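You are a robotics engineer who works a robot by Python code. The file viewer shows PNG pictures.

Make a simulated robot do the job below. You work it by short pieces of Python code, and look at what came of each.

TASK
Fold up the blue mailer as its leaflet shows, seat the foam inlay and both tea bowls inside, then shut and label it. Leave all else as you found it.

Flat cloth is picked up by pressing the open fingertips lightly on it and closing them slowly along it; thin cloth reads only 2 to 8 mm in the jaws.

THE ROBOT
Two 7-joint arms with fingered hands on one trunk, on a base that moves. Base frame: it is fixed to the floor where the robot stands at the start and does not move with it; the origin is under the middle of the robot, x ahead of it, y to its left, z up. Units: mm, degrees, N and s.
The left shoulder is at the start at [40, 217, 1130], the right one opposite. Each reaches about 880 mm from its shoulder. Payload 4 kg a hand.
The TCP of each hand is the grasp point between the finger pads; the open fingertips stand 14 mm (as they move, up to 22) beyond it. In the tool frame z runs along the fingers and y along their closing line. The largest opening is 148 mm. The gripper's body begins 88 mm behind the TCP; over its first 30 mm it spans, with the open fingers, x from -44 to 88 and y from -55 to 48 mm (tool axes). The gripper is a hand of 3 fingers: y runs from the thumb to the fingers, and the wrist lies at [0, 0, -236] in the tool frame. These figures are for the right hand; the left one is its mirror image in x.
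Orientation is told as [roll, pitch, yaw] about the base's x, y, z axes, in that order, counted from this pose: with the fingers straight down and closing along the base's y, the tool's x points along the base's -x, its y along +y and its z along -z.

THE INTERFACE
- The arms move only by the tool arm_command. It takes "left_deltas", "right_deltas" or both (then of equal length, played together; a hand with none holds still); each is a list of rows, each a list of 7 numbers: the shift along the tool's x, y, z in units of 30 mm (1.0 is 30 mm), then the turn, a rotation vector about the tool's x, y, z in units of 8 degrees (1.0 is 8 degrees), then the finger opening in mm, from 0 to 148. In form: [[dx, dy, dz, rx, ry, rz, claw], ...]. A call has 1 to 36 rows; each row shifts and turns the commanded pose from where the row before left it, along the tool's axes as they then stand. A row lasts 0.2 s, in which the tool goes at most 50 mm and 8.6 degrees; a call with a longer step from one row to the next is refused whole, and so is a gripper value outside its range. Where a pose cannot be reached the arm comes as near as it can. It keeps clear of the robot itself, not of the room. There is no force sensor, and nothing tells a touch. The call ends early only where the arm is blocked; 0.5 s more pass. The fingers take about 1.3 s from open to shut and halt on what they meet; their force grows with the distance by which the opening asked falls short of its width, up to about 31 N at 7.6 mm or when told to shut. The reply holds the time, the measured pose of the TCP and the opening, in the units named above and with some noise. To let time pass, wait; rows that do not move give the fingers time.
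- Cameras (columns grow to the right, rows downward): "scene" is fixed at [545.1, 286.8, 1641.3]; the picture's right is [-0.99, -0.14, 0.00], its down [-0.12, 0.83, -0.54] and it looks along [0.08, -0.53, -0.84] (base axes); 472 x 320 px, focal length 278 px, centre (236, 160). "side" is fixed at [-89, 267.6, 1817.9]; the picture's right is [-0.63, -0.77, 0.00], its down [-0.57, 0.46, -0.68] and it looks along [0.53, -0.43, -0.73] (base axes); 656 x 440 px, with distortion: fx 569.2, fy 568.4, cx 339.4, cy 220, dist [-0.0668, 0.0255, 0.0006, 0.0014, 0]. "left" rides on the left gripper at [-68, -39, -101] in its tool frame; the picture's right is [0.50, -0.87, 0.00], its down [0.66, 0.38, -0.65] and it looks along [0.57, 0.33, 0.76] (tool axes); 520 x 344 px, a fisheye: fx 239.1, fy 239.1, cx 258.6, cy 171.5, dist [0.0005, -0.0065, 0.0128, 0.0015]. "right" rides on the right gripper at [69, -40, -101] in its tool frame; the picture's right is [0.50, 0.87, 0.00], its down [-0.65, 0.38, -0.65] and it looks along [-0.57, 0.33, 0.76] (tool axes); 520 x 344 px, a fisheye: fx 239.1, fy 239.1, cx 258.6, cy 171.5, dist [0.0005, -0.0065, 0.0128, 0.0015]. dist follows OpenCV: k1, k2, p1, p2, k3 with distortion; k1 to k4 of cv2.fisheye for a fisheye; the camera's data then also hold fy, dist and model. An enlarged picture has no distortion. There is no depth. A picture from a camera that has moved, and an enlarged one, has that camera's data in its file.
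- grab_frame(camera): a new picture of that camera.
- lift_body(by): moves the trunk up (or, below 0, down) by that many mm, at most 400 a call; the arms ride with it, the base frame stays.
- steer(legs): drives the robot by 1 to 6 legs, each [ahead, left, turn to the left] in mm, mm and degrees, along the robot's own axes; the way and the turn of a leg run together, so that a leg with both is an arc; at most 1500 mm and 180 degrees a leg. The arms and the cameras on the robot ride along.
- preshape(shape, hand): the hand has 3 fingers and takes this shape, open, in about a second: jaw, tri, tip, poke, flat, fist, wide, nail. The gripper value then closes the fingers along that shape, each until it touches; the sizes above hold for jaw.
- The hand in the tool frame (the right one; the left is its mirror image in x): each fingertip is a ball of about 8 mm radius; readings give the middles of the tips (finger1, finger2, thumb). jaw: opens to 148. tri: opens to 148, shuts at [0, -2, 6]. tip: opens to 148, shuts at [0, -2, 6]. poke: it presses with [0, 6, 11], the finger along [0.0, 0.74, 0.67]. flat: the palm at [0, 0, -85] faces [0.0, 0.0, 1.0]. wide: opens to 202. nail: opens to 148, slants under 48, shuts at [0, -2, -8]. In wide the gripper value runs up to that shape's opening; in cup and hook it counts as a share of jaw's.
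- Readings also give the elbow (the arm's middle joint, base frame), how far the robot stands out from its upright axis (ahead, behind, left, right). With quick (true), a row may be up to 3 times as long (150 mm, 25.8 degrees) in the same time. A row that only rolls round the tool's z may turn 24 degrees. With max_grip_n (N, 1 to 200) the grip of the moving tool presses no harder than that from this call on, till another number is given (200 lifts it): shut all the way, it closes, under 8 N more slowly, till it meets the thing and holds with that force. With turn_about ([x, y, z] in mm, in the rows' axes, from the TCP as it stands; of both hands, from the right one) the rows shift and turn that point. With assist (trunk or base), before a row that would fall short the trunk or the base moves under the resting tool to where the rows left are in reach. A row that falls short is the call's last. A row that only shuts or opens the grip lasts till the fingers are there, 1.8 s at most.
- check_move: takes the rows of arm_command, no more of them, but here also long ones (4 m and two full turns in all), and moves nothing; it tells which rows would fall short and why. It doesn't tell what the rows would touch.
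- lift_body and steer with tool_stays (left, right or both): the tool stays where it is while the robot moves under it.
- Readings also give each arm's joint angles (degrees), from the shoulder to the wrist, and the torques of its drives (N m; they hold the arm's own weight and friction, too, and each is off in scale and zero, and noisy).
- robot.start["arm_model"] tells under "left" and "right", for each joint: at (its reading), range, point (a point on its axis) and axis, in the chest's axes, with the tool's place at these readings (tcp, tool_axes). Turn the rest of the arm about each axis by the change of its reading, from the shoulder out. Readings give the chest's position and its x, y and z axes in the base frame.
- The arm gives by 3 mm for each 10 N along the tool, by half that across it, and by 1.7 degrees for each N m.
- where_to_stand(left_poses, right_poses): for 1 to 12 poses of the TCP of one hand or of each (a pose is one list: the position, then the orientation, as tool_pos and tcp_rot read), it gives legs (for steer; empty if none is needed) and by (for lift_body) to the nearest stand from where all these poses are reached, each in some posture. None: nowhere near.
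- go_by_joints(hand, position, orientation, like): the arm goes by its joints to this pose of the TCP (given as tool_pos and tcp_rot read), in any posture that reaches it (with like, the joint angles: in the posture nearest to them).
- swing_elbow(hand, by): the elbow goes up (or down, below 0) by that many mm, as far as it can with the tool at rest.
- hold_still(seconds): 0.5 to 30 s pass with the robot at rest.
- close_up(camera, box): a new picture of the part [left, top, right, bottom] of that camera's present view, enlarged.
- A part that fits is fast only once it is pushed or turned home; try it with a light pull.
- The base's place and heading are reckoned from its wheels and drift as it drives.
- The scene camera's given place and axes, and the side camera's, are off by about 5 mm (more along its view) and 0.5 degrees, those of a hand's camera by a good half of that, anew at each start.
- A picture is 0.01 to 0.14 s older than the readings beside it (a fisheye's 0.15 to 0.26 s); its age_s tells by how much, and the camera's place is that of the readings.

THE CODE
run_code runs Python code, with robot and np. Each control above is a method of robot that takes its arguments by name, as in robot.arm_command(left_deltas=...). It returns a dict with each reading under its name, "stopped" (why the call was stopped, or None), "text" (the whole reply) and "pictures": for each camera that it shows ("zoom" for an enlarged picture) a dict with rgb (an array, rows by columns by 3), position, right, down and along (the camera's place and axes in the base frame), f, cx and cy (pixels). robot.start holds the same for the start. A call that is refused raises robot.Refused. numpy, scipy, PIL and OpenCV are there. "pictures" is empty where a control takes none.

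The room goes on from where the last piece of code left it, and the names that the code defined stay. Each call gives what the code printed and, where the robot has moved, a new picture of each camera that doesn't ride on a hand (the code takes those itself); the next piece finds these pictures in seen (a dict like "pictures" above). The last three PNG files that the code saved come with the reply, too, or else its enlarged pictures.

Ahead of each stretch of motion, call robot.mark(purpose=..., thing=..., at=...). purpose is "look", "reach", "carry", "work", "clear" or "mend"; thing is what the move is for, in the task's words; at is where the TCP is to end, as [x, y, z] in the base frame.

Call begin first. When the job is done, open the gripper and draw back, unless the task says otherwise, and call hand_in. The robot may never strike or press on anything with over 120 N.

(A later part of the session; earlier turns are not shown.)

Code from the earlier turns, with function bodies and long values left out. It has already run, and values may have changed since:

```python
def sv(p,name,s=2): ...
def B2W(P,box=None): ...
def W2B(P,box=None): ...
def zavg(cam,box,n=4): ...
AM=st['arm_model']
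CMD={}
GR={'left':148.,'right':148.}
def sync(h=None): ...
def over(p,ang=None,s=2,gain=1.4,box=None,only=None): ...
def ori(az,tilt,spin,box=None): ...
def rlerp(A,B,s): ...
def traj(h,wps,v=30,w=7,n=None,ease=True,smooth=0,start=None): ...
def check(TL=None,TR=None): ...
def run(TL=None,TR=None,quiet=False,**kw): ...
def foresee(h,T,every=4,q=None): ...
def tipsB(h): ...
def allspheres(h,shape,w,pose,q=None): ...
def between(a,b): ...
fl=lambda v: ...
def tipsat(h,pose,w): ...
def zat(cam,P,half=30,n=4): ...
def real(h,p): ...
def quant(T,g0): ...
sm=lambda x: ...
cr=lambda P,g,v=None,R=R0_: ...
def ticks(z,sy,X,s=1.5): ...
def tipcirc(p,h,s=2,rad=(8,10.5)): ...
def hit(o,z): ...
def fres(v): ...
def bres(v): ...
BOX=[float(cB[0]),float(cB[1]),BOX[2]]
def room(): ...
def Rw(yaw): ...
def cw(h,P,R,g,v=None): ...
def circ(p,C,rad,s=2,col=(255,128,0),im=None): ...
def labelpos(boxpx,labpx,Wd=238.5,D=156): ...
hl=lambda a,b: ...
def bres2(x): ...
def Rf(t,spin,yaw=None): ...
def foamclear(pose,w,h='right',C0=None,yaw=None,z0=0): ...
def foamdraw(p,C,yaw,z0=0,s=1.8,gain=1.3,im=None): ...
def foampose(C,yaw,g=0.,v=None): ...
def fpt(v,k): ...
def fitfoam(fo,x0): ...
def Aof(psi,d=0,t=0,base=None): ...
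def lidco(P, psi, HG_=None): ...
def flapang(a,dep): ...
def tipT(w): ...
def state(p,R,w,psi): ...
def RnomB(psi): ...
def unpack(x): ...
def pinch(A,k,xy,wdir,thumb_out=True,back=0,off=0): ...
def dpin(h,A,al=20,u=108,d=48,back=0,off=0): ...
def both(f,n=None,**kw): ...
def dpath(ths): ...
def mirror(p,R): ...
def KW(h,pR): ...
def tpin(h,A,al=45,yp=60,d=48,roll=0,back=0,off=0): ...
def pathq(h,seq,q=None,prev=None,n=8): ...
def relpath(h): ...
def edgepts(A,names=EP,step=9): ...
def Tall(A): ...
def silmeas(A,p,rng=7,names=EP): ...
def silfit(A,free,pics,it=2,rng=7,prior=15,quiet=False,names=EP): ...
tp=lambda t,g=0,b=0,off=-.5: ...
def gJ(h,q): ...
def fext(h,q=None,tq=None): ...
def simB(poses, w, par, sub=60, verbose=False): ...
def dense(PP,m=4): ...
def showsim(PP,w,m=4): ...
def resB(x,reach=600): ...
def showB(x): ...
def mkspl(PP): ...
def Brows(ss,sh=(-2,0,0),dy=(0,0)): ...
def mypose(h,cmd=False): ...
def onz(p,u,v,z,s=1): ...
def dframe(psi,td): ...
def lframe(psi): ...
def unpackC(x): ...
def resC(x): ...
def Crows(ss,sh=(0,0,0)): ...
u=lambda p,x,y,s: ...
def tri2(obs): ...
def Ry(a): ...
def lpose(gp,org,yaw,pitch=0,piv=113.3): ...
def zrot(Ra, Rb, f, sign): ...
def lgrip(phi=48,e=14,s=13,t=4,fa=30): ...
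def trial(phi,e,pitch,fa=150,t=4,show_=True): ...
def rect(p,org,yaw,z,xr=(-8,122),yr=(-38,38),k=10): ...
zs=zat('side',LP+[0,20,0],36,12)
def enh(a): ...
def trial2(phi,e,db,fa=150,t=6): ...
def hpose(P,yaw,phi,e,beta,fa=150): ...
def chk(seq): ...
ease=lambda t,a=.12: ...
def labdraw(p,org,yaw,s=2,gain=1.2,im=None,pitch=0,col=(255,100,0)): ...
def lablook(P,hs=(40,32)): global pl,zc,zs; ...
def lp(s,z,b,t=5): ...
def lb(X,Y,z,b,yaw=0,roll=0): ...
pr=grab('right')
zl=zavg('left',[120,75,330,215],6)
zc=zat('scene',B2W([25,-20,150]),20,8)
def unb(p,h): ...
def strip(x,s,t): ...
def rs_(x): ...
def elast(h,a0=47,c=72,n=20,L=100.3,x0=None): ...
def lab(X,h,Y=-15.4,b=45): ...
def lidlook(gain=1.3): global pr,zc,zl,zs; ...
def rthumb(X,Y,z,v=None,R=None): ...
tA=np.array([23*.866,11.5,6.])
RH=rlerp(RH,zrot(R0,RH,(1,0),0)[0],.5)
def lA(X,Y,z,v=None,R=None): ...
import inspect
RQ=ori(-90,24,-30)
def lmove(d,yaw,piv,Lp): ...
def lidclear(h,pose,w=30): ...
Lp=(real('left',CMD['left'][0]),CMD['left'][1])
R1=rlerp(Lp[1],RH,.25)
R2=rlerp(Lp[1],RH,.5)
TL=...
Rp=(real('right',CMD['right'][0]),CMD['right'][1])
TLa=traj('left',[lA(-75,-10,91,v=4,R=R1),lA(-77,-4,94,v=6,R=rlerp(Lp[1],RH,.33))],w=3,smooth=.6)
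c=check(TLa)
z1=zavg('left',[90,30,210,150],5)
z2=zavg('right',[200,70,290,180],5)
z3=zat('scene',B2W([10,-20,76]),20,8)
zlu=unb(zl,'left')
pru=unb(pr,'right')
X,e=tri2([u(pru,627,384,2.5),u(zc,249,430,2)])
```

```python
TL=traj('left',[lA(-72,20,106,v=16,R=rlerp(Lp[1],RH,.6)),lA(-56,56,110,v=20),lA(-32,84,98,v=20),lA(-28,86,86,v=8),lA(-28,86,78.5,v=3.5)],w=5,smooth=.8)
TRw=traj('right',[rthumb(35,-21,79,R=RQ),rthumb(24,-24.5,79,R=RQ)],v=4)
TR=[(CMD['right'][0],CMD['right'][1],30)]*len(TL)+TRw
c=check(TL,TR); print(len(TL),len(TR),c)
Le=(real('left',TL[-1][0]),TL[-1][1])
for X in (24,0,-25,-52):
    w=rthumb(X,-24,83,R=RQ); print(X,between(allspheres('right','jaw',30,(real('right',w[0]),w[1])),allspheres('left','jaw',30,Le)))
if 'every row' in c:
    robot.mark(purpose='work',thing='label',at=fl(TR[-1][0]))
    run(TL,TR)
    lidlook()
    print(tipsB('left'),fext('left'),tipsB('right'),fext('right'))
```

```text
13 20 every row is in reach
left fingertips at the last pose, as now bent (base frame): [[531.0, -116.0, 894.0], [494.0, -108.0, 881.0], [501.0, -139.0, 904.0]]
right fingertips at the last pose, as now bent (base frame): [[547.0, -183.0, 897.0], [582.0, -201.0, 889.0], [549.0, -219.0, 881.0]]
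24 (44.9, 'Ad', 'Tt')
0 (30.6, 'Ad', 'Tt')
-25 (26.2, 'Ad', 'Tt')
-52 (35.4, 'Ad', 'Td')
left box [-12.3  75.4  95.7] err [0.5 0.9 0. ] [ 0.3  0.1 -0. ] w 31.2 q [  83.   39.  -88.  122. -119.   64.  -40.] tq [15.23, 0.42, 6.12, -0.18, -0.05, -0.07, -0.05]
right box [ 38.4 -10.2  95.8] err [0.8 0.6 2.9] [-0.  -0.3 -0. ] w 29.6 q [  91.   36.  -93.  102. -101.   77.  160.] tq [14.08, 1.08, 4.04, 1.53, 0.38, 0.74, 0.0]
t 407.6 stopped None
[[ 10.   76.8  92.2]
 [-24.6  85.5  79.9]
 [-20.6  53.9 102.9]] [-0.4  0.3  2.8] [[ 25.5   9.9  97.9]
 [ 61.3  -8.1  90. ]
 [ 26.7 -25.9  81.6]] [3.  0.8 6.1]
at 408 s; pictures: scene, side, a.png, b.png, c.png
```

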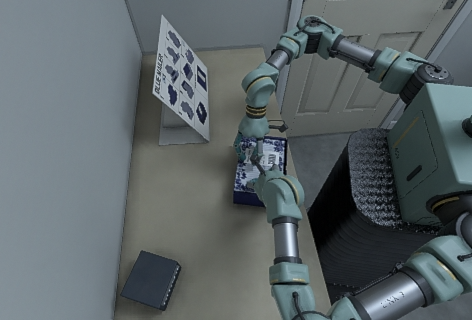

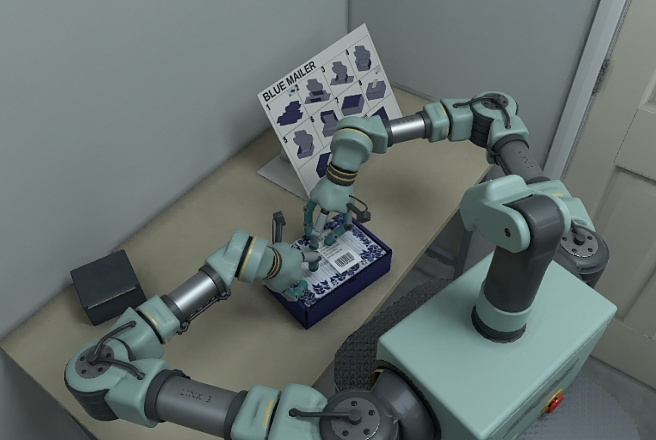

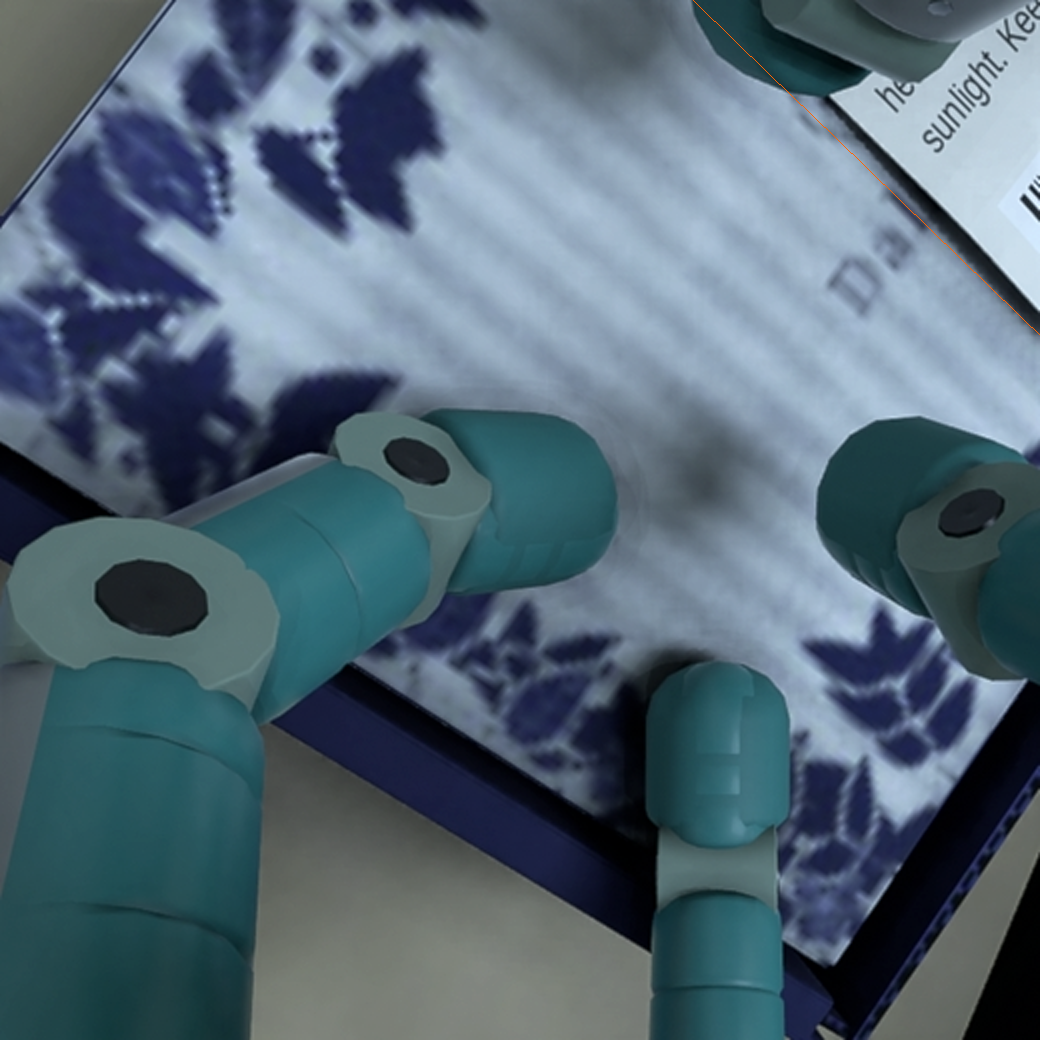

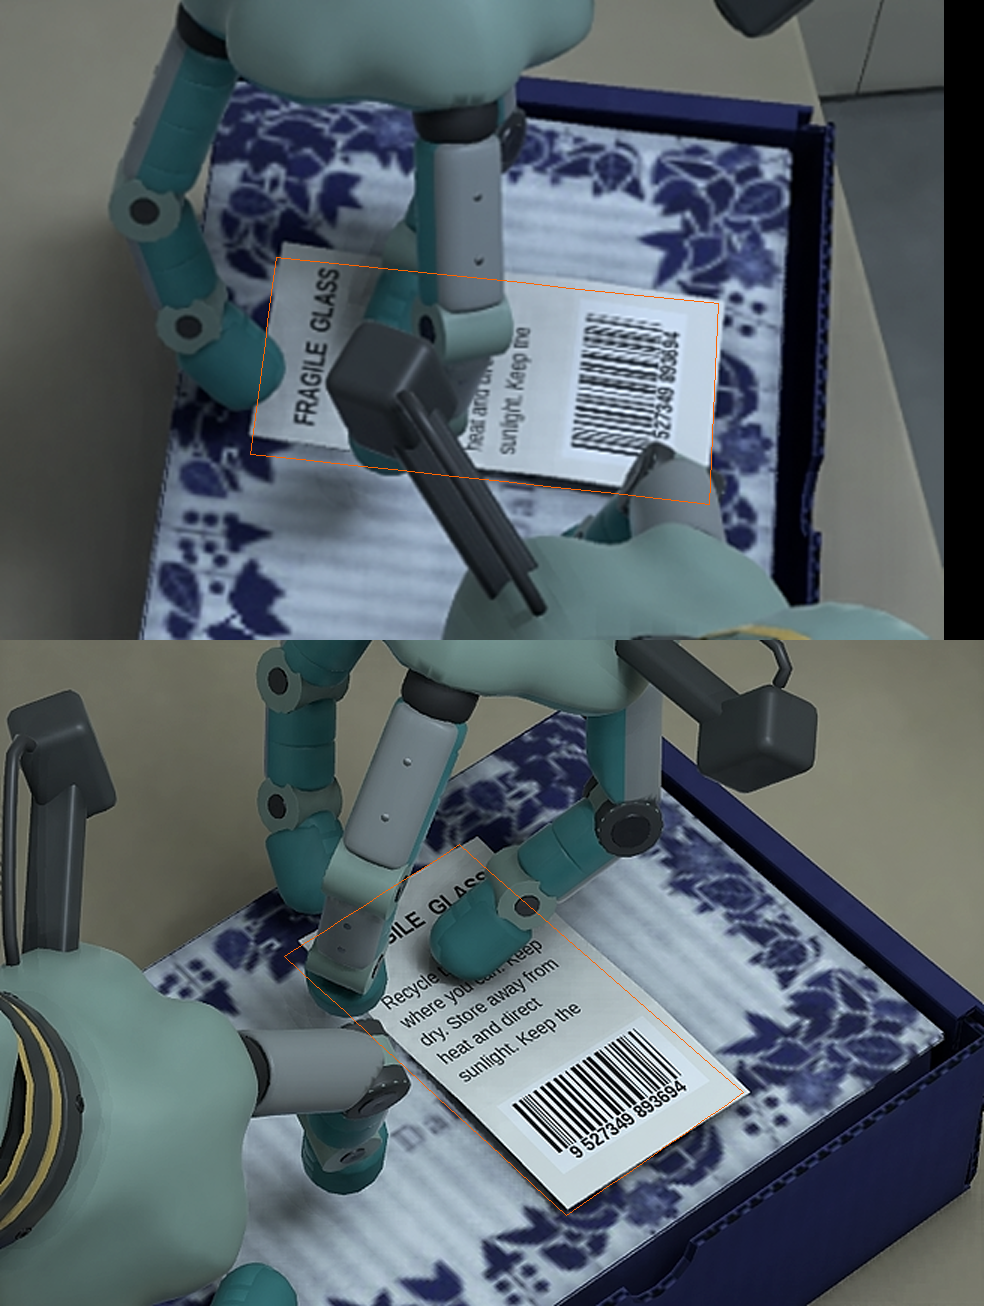

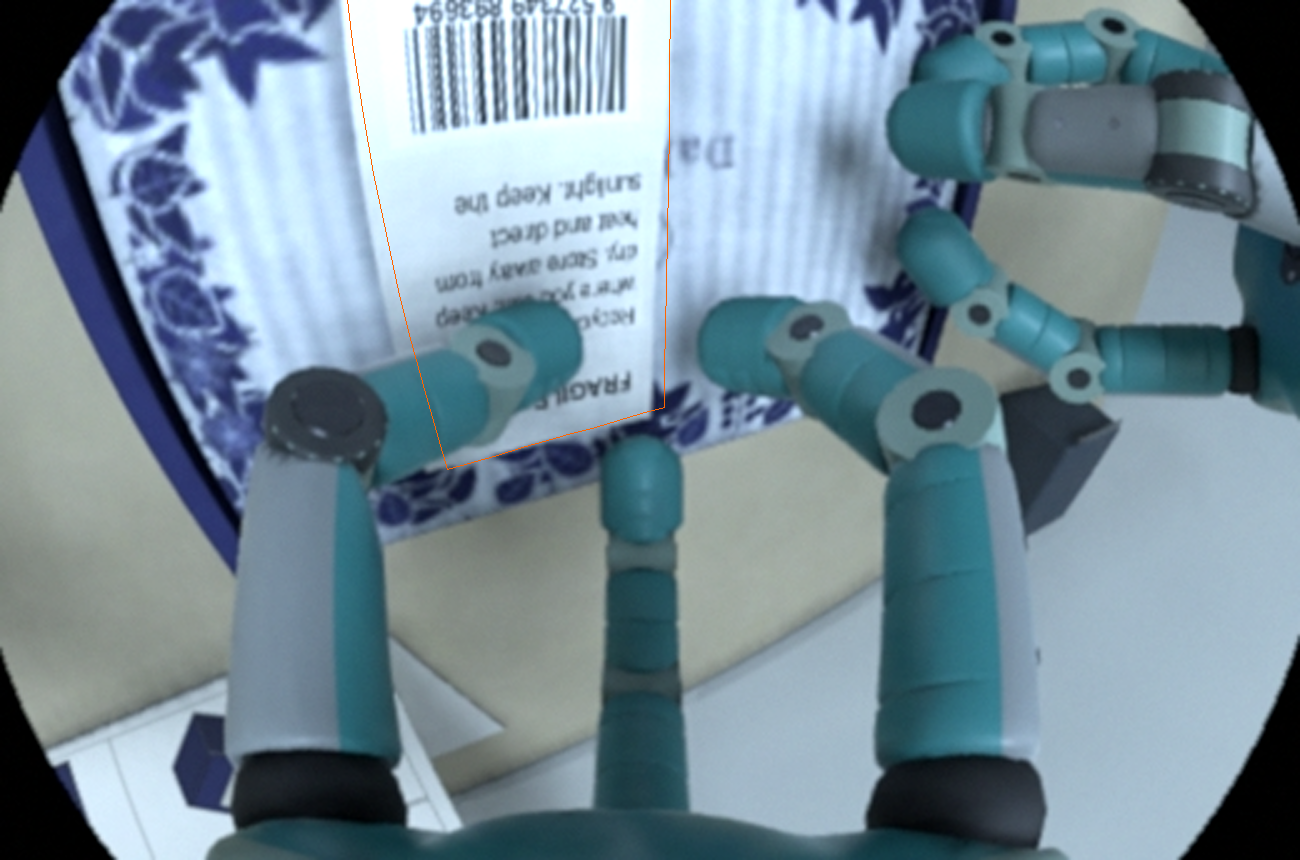

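```python
RQ2=ori(-88,24,-22)
TR=traj('right',[rthumb(0,-23.5,77.3,R=rlerp(RQ,RQ2,.4)),rthumb(-30,-22,75.8,R=rlerp(RQ,RQ2,.8)),rthumb(-51,-21,74.8,R=RQ2)],v=4.2)
TR+=[TR[-1]]*2
TL=traj('left',[lA(-28,86,76.3)],n=8,ease=False)
c=check(TL,TR); print(len(TR),c,AM['right']['range'][6]); foresee('right',TR,6)
for t in TR[::5]: print(between(allspheres('right','jaw',30,(real('right',t[0])+[0,0,4],t[1])),allspheres('left','jaw',30,Le)),lidclear('right',(real('right',t[0])+[0,0,4],t[1]))[1:])
if 'every row' in c:
    robot.mark(purpose='work',thing='label',at=fl(TR[-1][0]))
    run(TL,TR)
    lidlook()
    print(tipsB('left'),fext('left'),tipsB('right'),fext('right'))
```

```text
23 every row is in reach
left fingertips at the last pose, as now bent (base frame): [[531.0, -116.0, 892.0], [495.0, -108.0, 880.0], [501.0, -140.0, 902.0]]
right fingertips at the last pose, as now bent (base frame): [[467.0, -182.0, 893.0], [504.0, -195.0, 886.0], [473.0, -218.0, 877.0]] [-172.0, 172.0]
0 [  90.   36.  -93.  101. -101.   77.  159.] 0.0 [ 418. -538. 1127.]
6 [  90.   37.  -94.  107. -102.   76.  161.] 0.0 [ 413. -547. 1126.]
12 [  90.   39.  -94.  112. -104.   76.  163.] 0.0 [ 408. -554. 1125.]
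18 [  90.   40.  -93.  118. -106.   75.  166.] 0.0 [ 403. -560. 1123.]
22 [  89.   40.  -93.  119. -107.   75.  166.] 0.0 [ 403. -561. 1122.]
(44.2, 'Ad', 'Tt') [(2.5, 'Td', [21.0, -30.0, 89.0]), (6.0, 'Bt', [57.0, -6.0, 91.0])]
(31.4, 'Ad', 'Tt') [(1.2, 'Td', [3.0, -29.0, 87.0]), (5.2, 'Bt', [38.0, -4.0, 90.0])]
(24.8, 'Ad', 'Tt') [(0.1, 'Td', [-17.0, -28.0, 86.0]), (4.5, 'Bt', [17.0, -2.0, 90.0])]
(28.1, 'Ad', 'Tt') [(-0.9, 'Td', [-36.0, -27.0, 85.0]), (3.9, 'Bt', [-3.0, 0.0, 89.0])]
(36.6, 'Ad', 'Td') [(-1.7, 'Td', [-52.0, -27.0, 84.0]), (3.3, 'Bt', [-20.0, 2.0, 88.0])]
left box [-11.9  74.6  95.4] err [0.9 0.1 1.9] [ 0.3 -0.2  0.2] w 30.9 q [  83.   39.  -88.  122. -119.   64.  -40.] tq [13.97, 0.85, 4.4, -0.23, -0.02, 0.56, -0.07]
right box [-39.   -6.7  93.1] err [ 1.1 -0.7  4. ] [ 0.1 -0.2 -0.2] w 29.5 q [  90.   40.  -93.  119. -106.   76.  167.] tq [11.67, 0.8, 3.09, 1.61, 0.7, 0.71, 0.02]
t 412.3 stopped None
[[ 10.4  76.1  92. ]
 [-25.6  84.   79.3]
 [-20.1  53.  102.5]] [-0.3 -0.9  6.4] [[-54.5  11.6  94.7]
 [-16.4  -1.7  88.2]
 [-47.8 -23.3  80.5]] [ 3.8 -0.3  7.9]
at 412 s; pictures: scene, side, a.png, b.png, c.png
```

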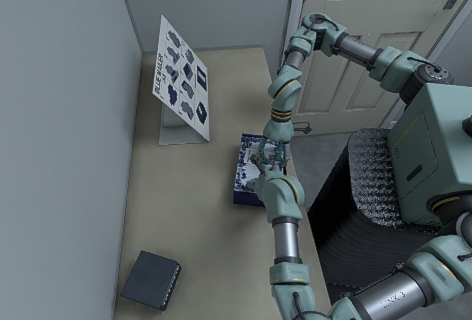

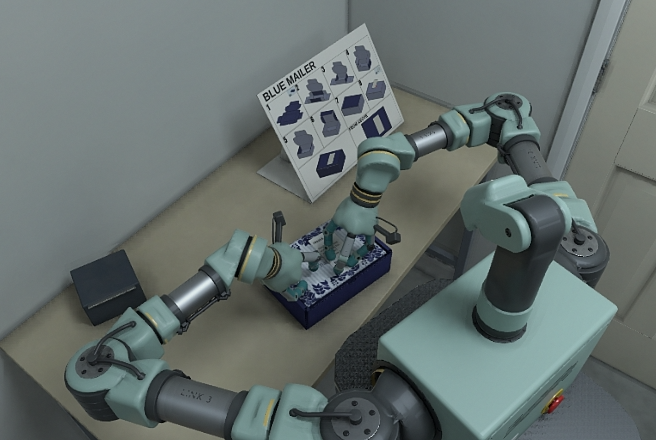

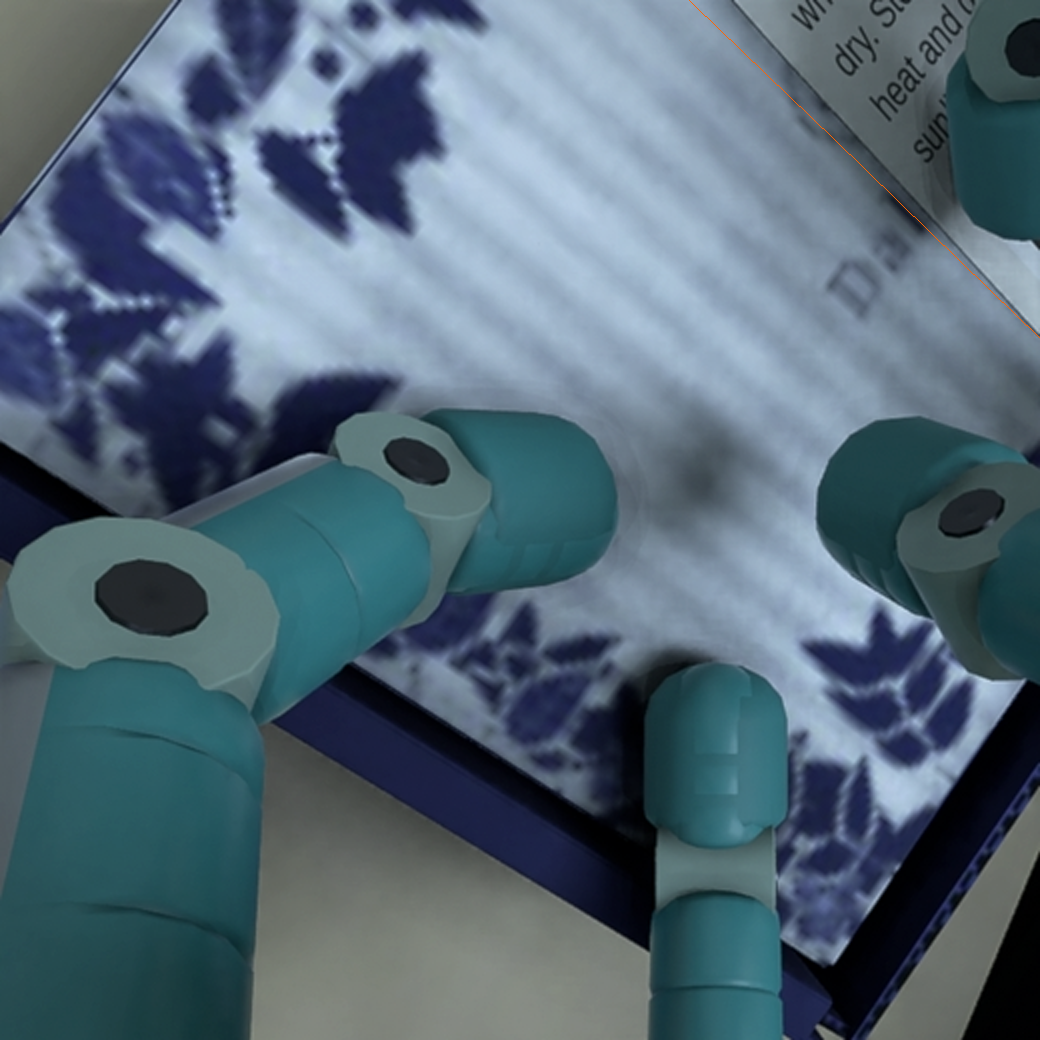

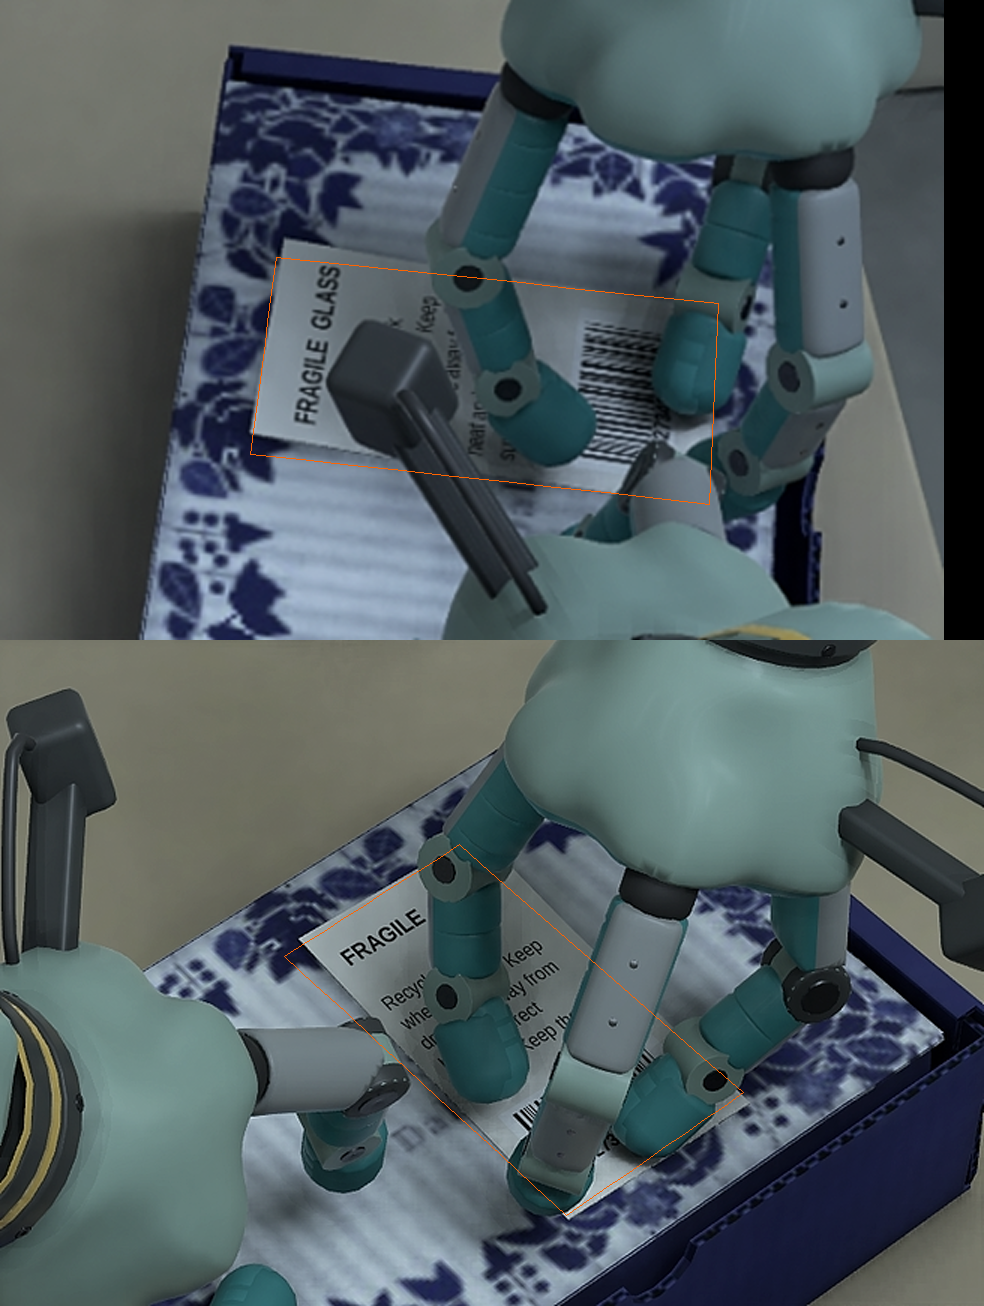

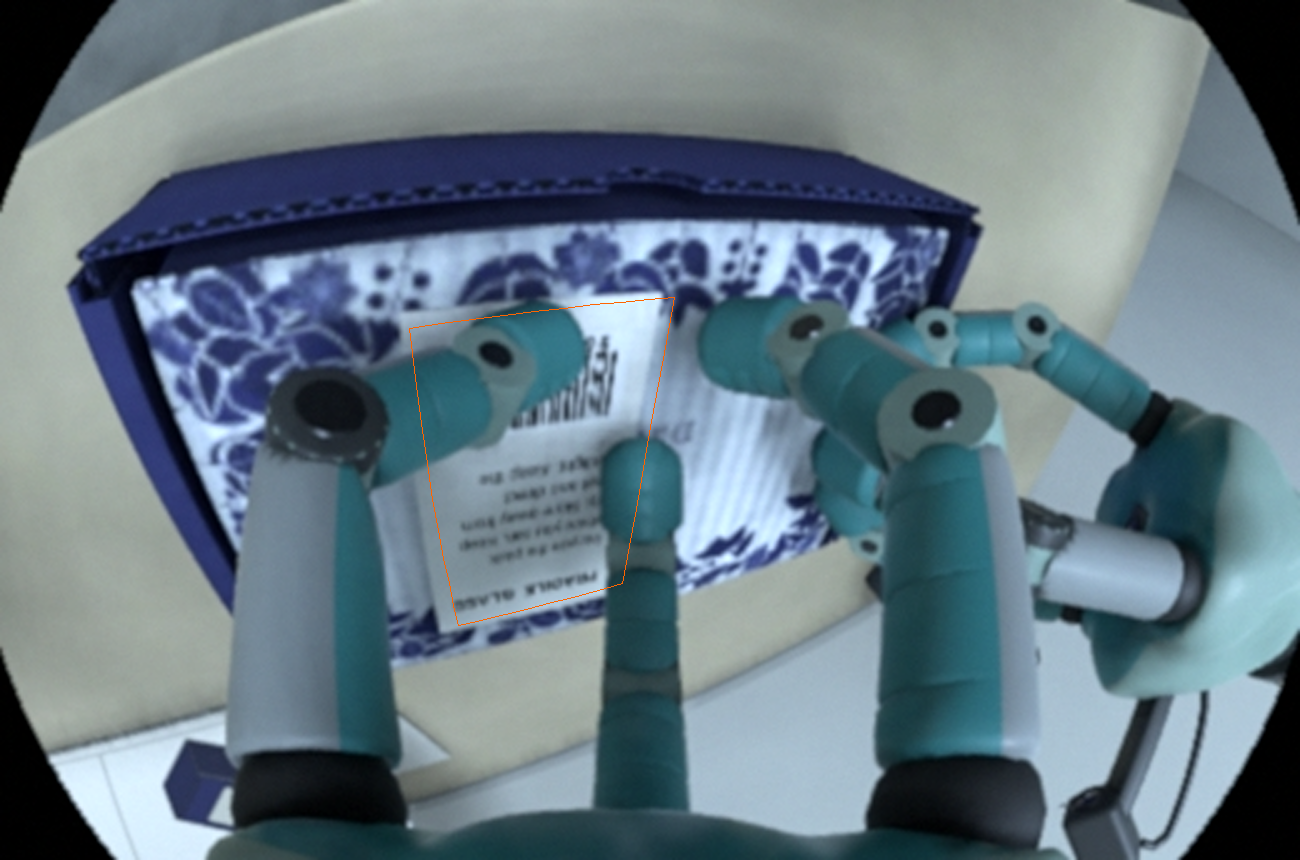

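```python
z1=zavg('left',[215,0,335,120],5); z3=zat('scene',B2W([35,-20,76]),14,8); z2=zat('side',B2W([30,-15,76]),22,8)
sv(over(z1,False,1.4,1.3),'a.png',1); sv(over(z2,False,1.6,1.5),'b.png',1); sv(over(z3,False,2,1.8),'c.png',1)
```

```text
at 412 s; pictures: a.png, b.png, c.png
```

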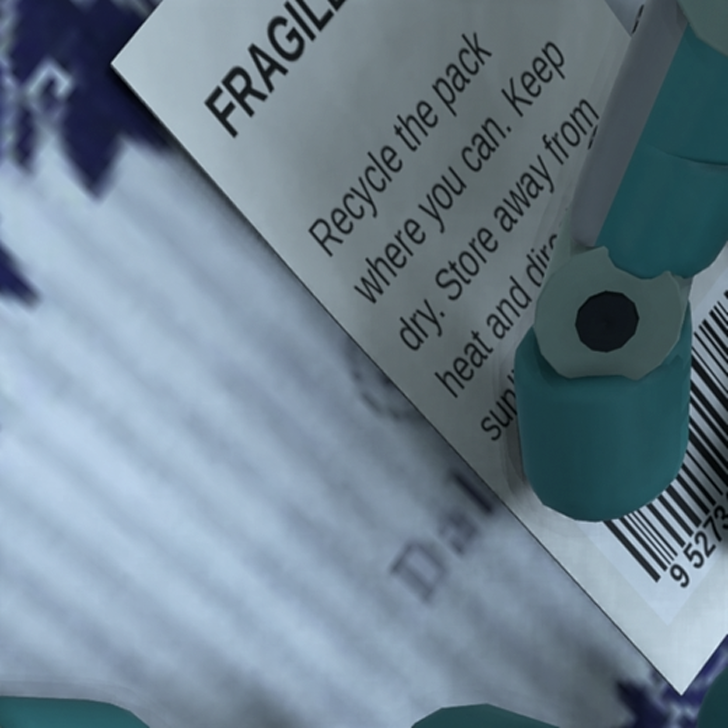

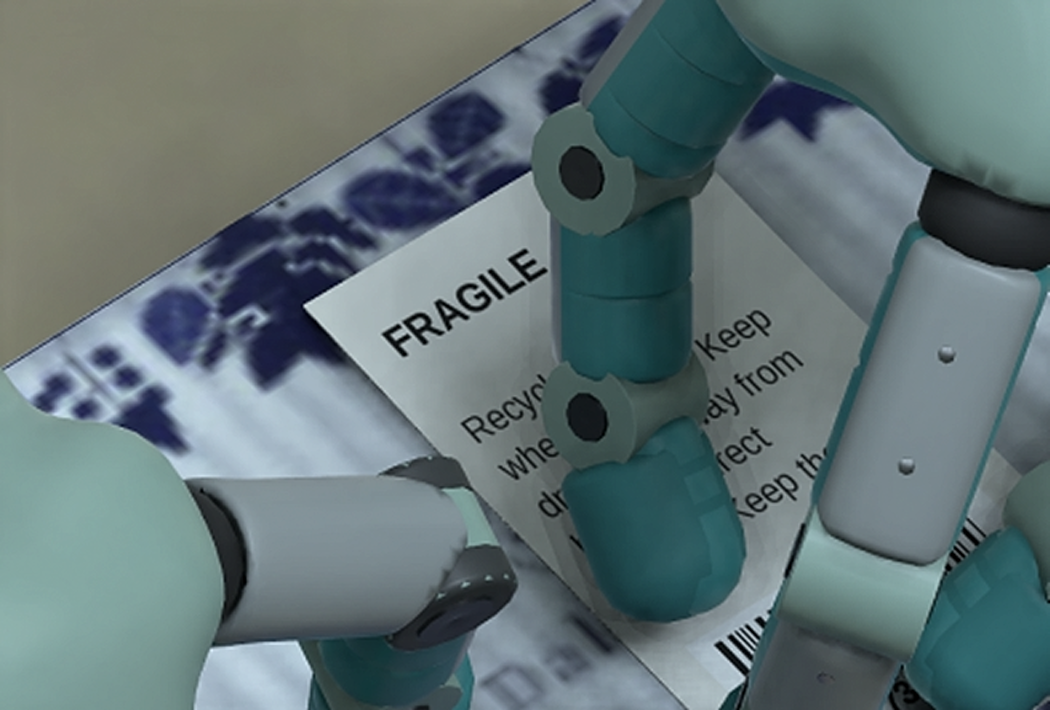

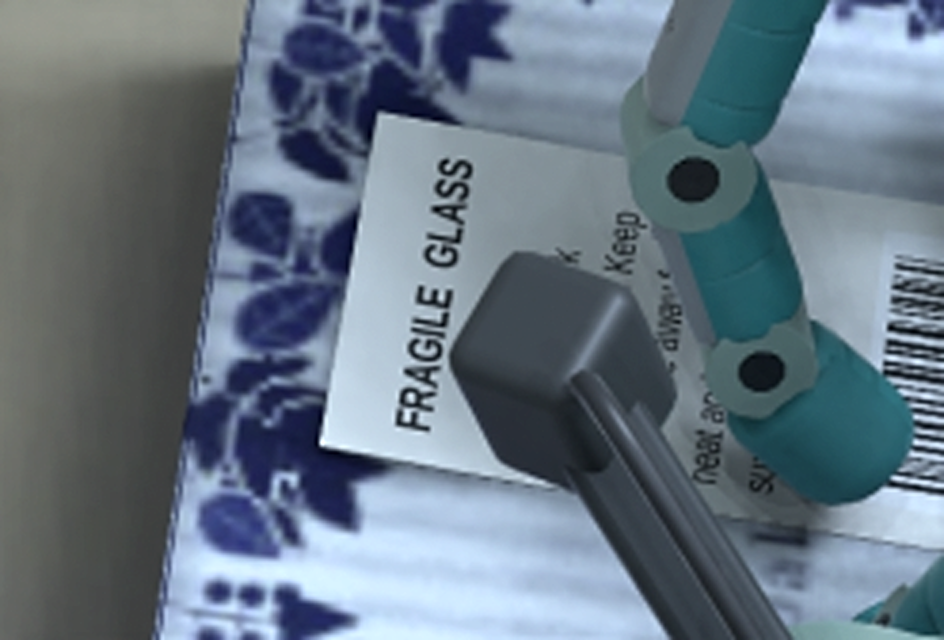

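```python
TR=traj('right',[rthumb(-30,-22.5,76.3,R=rlerp(RQ,RQ2,.8),v=7),rthumb(0,-24,77.6,R=rlerp(RQ,RQ2,.5),v=7),rthumb(26,-25,78.3,R=rlerp(RQ,RQ2,.3),v=5),rthumb(51,-26,79,R=rlerp(RQ,RQ2,.2),v=3.2)],v=6)
TR+=[TR[-1]]*3
c=check(None,TR); print(len(TR),c)
if 'every row' in c:
    robot.mark(purpose='work',thing='label',at=fl(TR[-1][0]))
    run(None,TR)
    print(tipsB('left'),fext('left'),tipsB('right'),fext('right'))
    z1=zavg('left',[215,0,335,120],5); z3=zat('scene',B2W([5,-20,76]),20,8); z2=zat('side',B2W([0,-20,76]),32,8)
    sv(over(z1,False,1.4,1.3),'a.png',1); sv(over(z2,False,1.6,1.5),'b.png',1); sv(over(z3,False,2,1.6),'c.png',1)
```

```text
26 every row is in reach
right fingertips at the last pose, as now bent (base frame): [[573.0, -184.0, 897.0], [609.0, -201.0, 889.0], [576.0, -220.0, 882.0]]
left box [-11.9  74.7  95.3] err [0.9 0.2 1.8] [ 0.4 -0.3  0.2] w 31.3 q [  83.   39.  -89.  122. -119.   64.  -41.] tq [13.73, 0.64, 4.5, 0.08, 0.28, 0.52, -0.04]
right box [ 63.  -11.7  96.2] err [-1.1  0.3  3.2] [-0.2  0.2 -0.2] w 30.0 q [ 91.  34. -93.  95. -99.  79. 153.] tq [15.64, 0.41, 4.22, -1.07, -1.05, -0.6, -0.12]
t 417.6 stopped None
[[ 10.4  76.2  91.9]
 [-25.3  85.4  78.1]
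 [-20.2  53.1 102.4]] [ 1.1 -0.6  5.9] [[ 49.6   8.1  98.2]
 [ 85.8  -9.   90.3]
 [ 52.2 -28.   81.9]] [-4.8 -1.1  8.8]
at 418 s; pictures: scene, side, a.png, b.png, c.png
```

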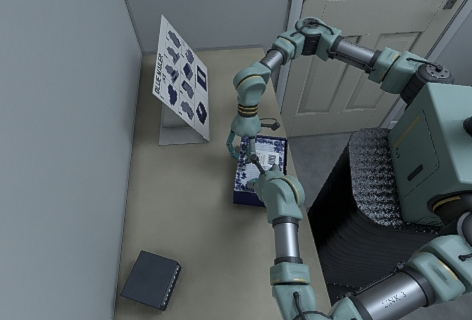

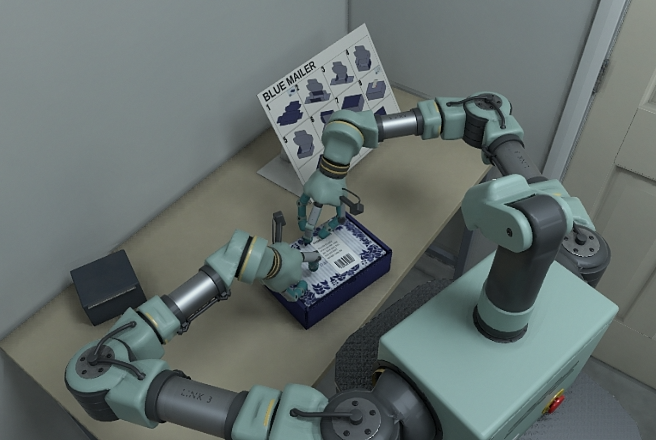

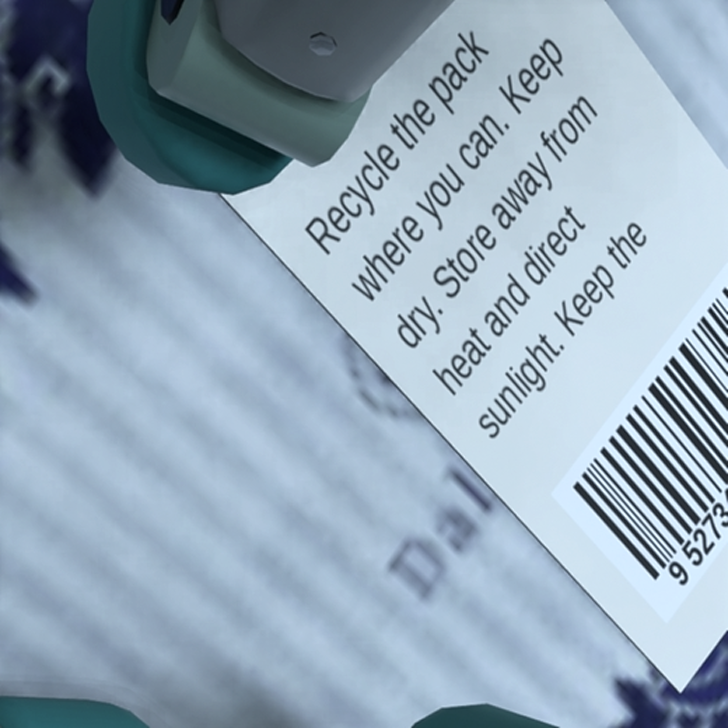

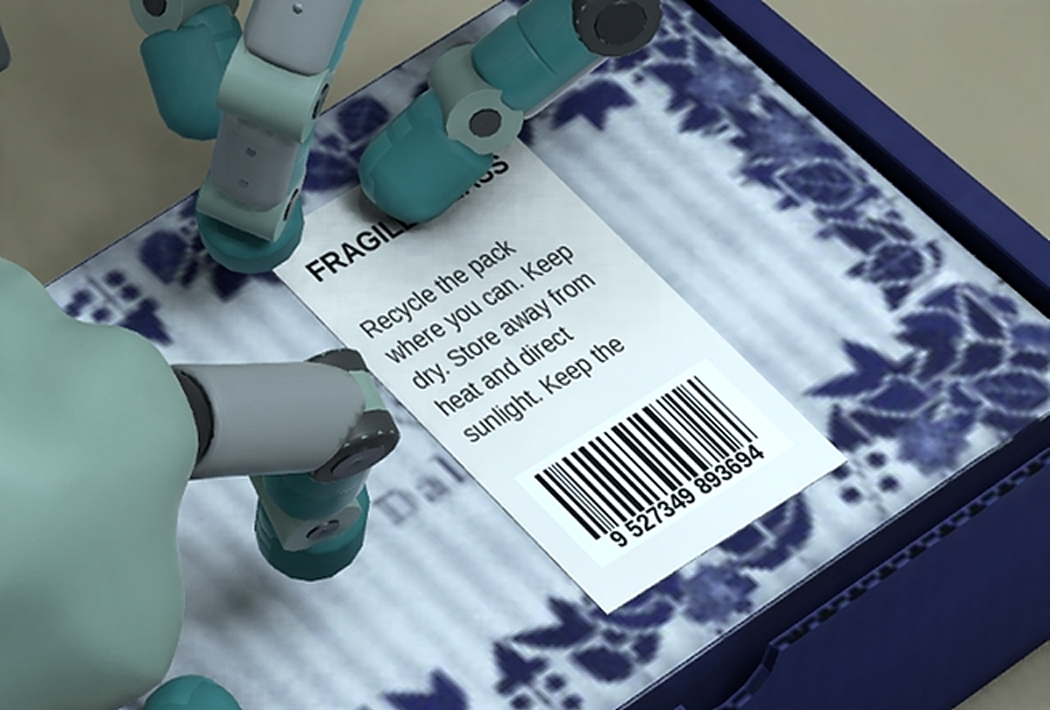

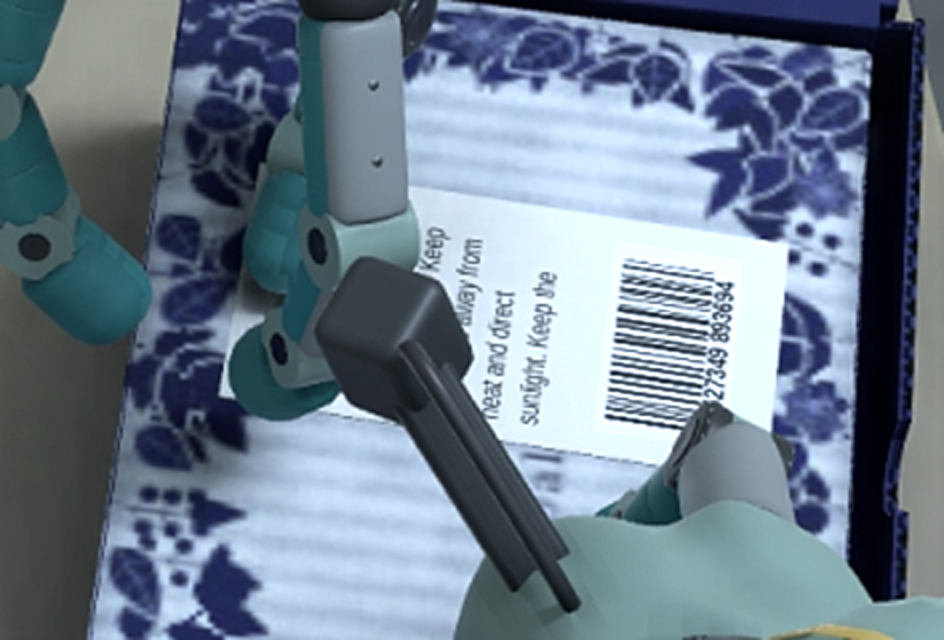

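```python
Rn=CMD['right'][1]
TR=traj('right',[rthumb(50,-26,86,R=Rn,v=4),rthumb(50,-34,112,R=Rn,v=14),rthumb(44,-60,150,R=Rn,v=26)],v=14,smooth=.6)
c=check(None,TR); print(len(TR),c)
if 'every row' in c:
    robot.mark(purpose='clear',thing='label',at=fl(TR[-1][0]))
    run(None,TR)
    print(tipsB('left'),fext('left'),tipsB('right'),fext('right'))
    z1=zavg('left',[215,0,335,120],5); z3=zat('scene',B2W([5,-20,76]),20,8); z2=zat('side',B2W([0,-20,76]),32,8)
    sv(over(z1,False,1.4,1.3),'a.png',1); sv(over(z2,False,1.6,1.3),'b.png',1); sv(over(z3,False,2,1.4),'c.png',1)
```

```text
8 every row is in reach
right fingertips at the last pose, as now bent (base frame): [[567.0, -218.0, 968.0], [603.0, -235.0, 960.0], [569.0, -254.0, 952.0]]
left box [-11.6  75.   95.6] err [1.2 0.5 2.1] [ 0.4 -0.2  0.2] w 30.9 q [  83.   39.  -88.  122. -119.   64.  -40.] tq [13.48, 0.16, 4.25, -0.06, 0.13, 0.52, -0.05]
right box [ 56.4 -45.6 164.6] err [-0.7  0.3  0.6] [-0.1 -0.1 -0.1] w 29.7 q [ 98.  38. -92.  97. -96.  86. 149.] tq [18.37, 0.39, 6.85, -0.28, 0.32, 0.06, 0.0]
t 419.7 stopped None
[[ 10.7  76.5  92.2]
 [-25.1  84.5  79.4]
 [-19.9  53.4 102.7]] [0.2 0.2 7.2] [[ 43.  -25.9 166.6]
 [ 79.2 -42.9 158.9]
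 [ 45.7 -61.9 150.2]] [ 0.8  0.6 -1.1]
at 420 s; pictures: scene, side, a.png, b.png, c.png
```

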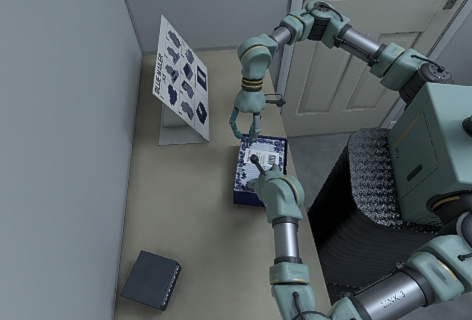

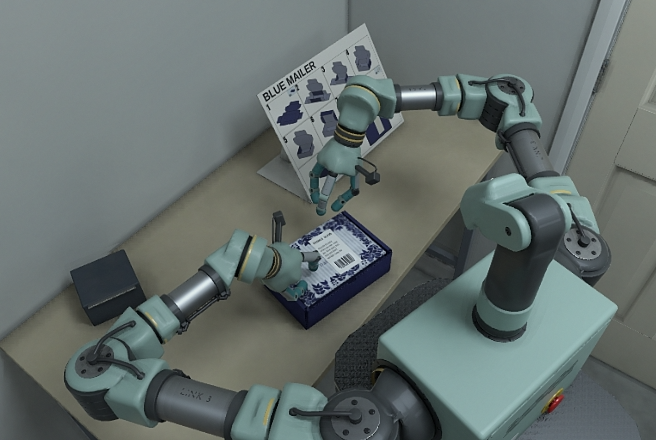

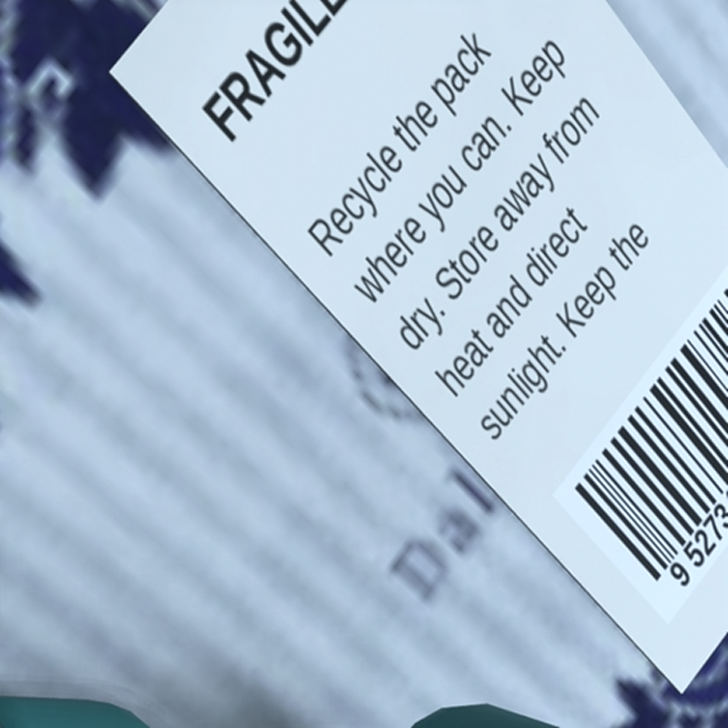

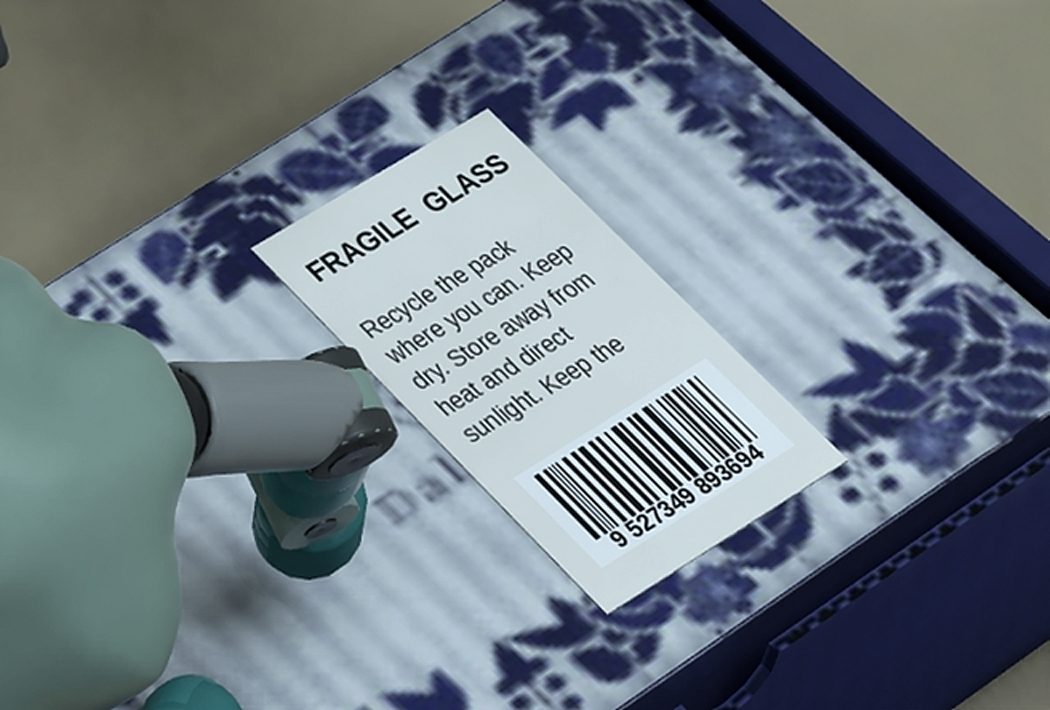

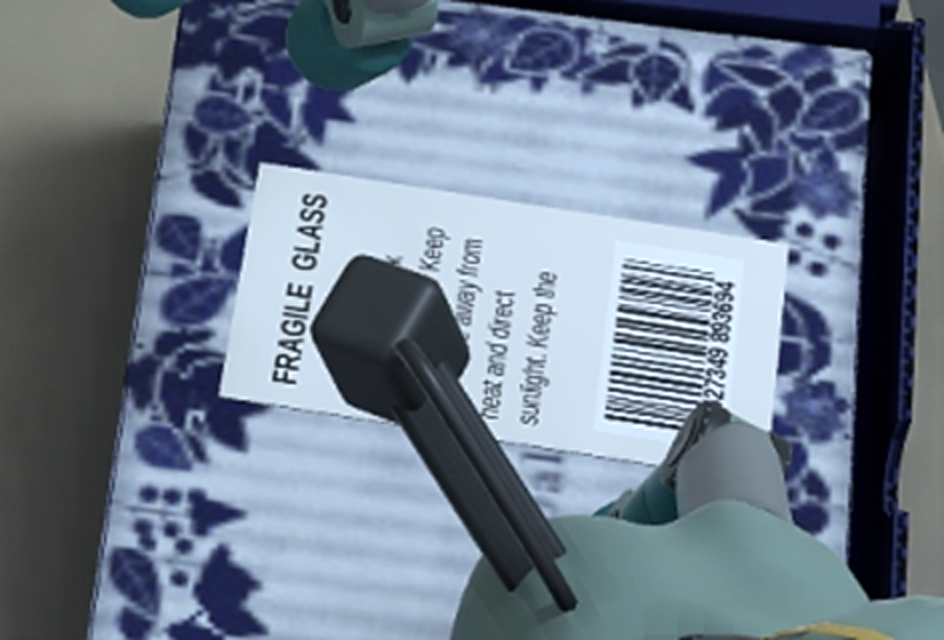

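```python
wl=lA(-28,86,88,v=5); wl2=lA(-30,104,125,v=18)
TL=quant(traj('left',[wl,wl2,(np.array([490,20,1020.]),None,110,32)],v=25,smooth=.8),30)
TR=quant(traj('right',[(np.array([548,-300,1040.]),ori(-80,22,-12),110)],n=len(TL)),30)
c=check(TL,TR); print(len(TL),c); foresee('left',TL,5); foresee('right',TR,5)
for t in TL[::2]: print(round(t[2]),lidclear('left',(real('left',t[0]),t[1]),t[2])[0])
if 'every row' in c:
    robot.mark(purpose='clear',thing='blue mailer',at=fl(TL[-1][0]))
    run(TL,TR)
    z3=zat('scene',B2W([0,0,60]),32,8); z2=zat('side',B2W([0,0,50]),52,8)
    o=B2W([-56.65,-20.5,75.6])
    labdraw(z2,o,BOX[2],1.7,1.4).save('b.png'); labdraw(z3,o,BOX[2],2.4,1.4).save('c.png')
```

```text
12 every row is in reach
left fingertips at the last pose, as now bent (base frame): [[514.0, 22.0, 1017.0], [477.0, 30.0, 1004.0], [484.0, -1.0, 1027.0]]
right fingertips at the last pose, as now bent (base frame): [[530.0, -285.0, 1041.0], [570.0, -291.0, 1035.0], [543.0, -319.0, 1026.0]]
0 [  82.   39.  -89.  121. -119.   63.  -41.] 0.0 [ 406.  289. 1088.]
5 [  87.   42.  -86.  123. -112.   67.  -44.] 0.0 [ 395.  307. 1117.]
10 [ 95.  59. -81. 123. -94.  75. -65.] 0.0 [ 316.  383. 1152.]
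11 [ 96.  60. -81. 123. -93.  76. -66.] 0.0 [ 309.  387. 1154.]
0 [ 98.  38. -92.  95. -95.  87. 146.] 0.1 [ 406. -552. 1169.]
5 [102.  42. -92.  96. -92.  93. 135.] 0.2 [ 390. -569. 1191.]
10 [107.  44. -93.  96. -91. 100. 122.] 0.1 [ 373. -582. 1212.]
11 [108.  45. -93.  96. -91. 101. 121.] 0.0 [ 372. -583. 1213.]
30 (-7.1, 'At', [-28.0, 86.0, 78.0])
30 (1.3, 'At', [-28.0, 86.0, 86.0])
30 (24.4, 'At', [-29.0, 96.0, 109.0])
45 (52.9, 'At', [-37.0, 130.0, 135.0])
77 (102.3, 'At', [-51.0, 188.0, 157.0])
104 (152.6, 'At', [-64.0, 238.0, 176.0])
left box [-24.  213.4 218.9] err [ 2.6 -0.2  0.9] [ 0.3 -0.2  0.2] w 105.1 q [ 97.  61. -81. 124. -93.  77. -66.] tq [13.49, -1.5, 6.59, -1.54, 0.16, -0.1, -0.01]
right box [  24.7 -108.8  239.2] err [ 0.8 -1.2  1.2] [-0.1  0.3 -0.1] w 108.1 q [108.  44. -93.  96. -91. 101. 122.] tq [16.85, -1.76, 6.68, -0.45, 0.18, 0.09, 0.11]
t 422.7 stopped None
at 423 s; pictures: scene, side, b.png, c.png
```

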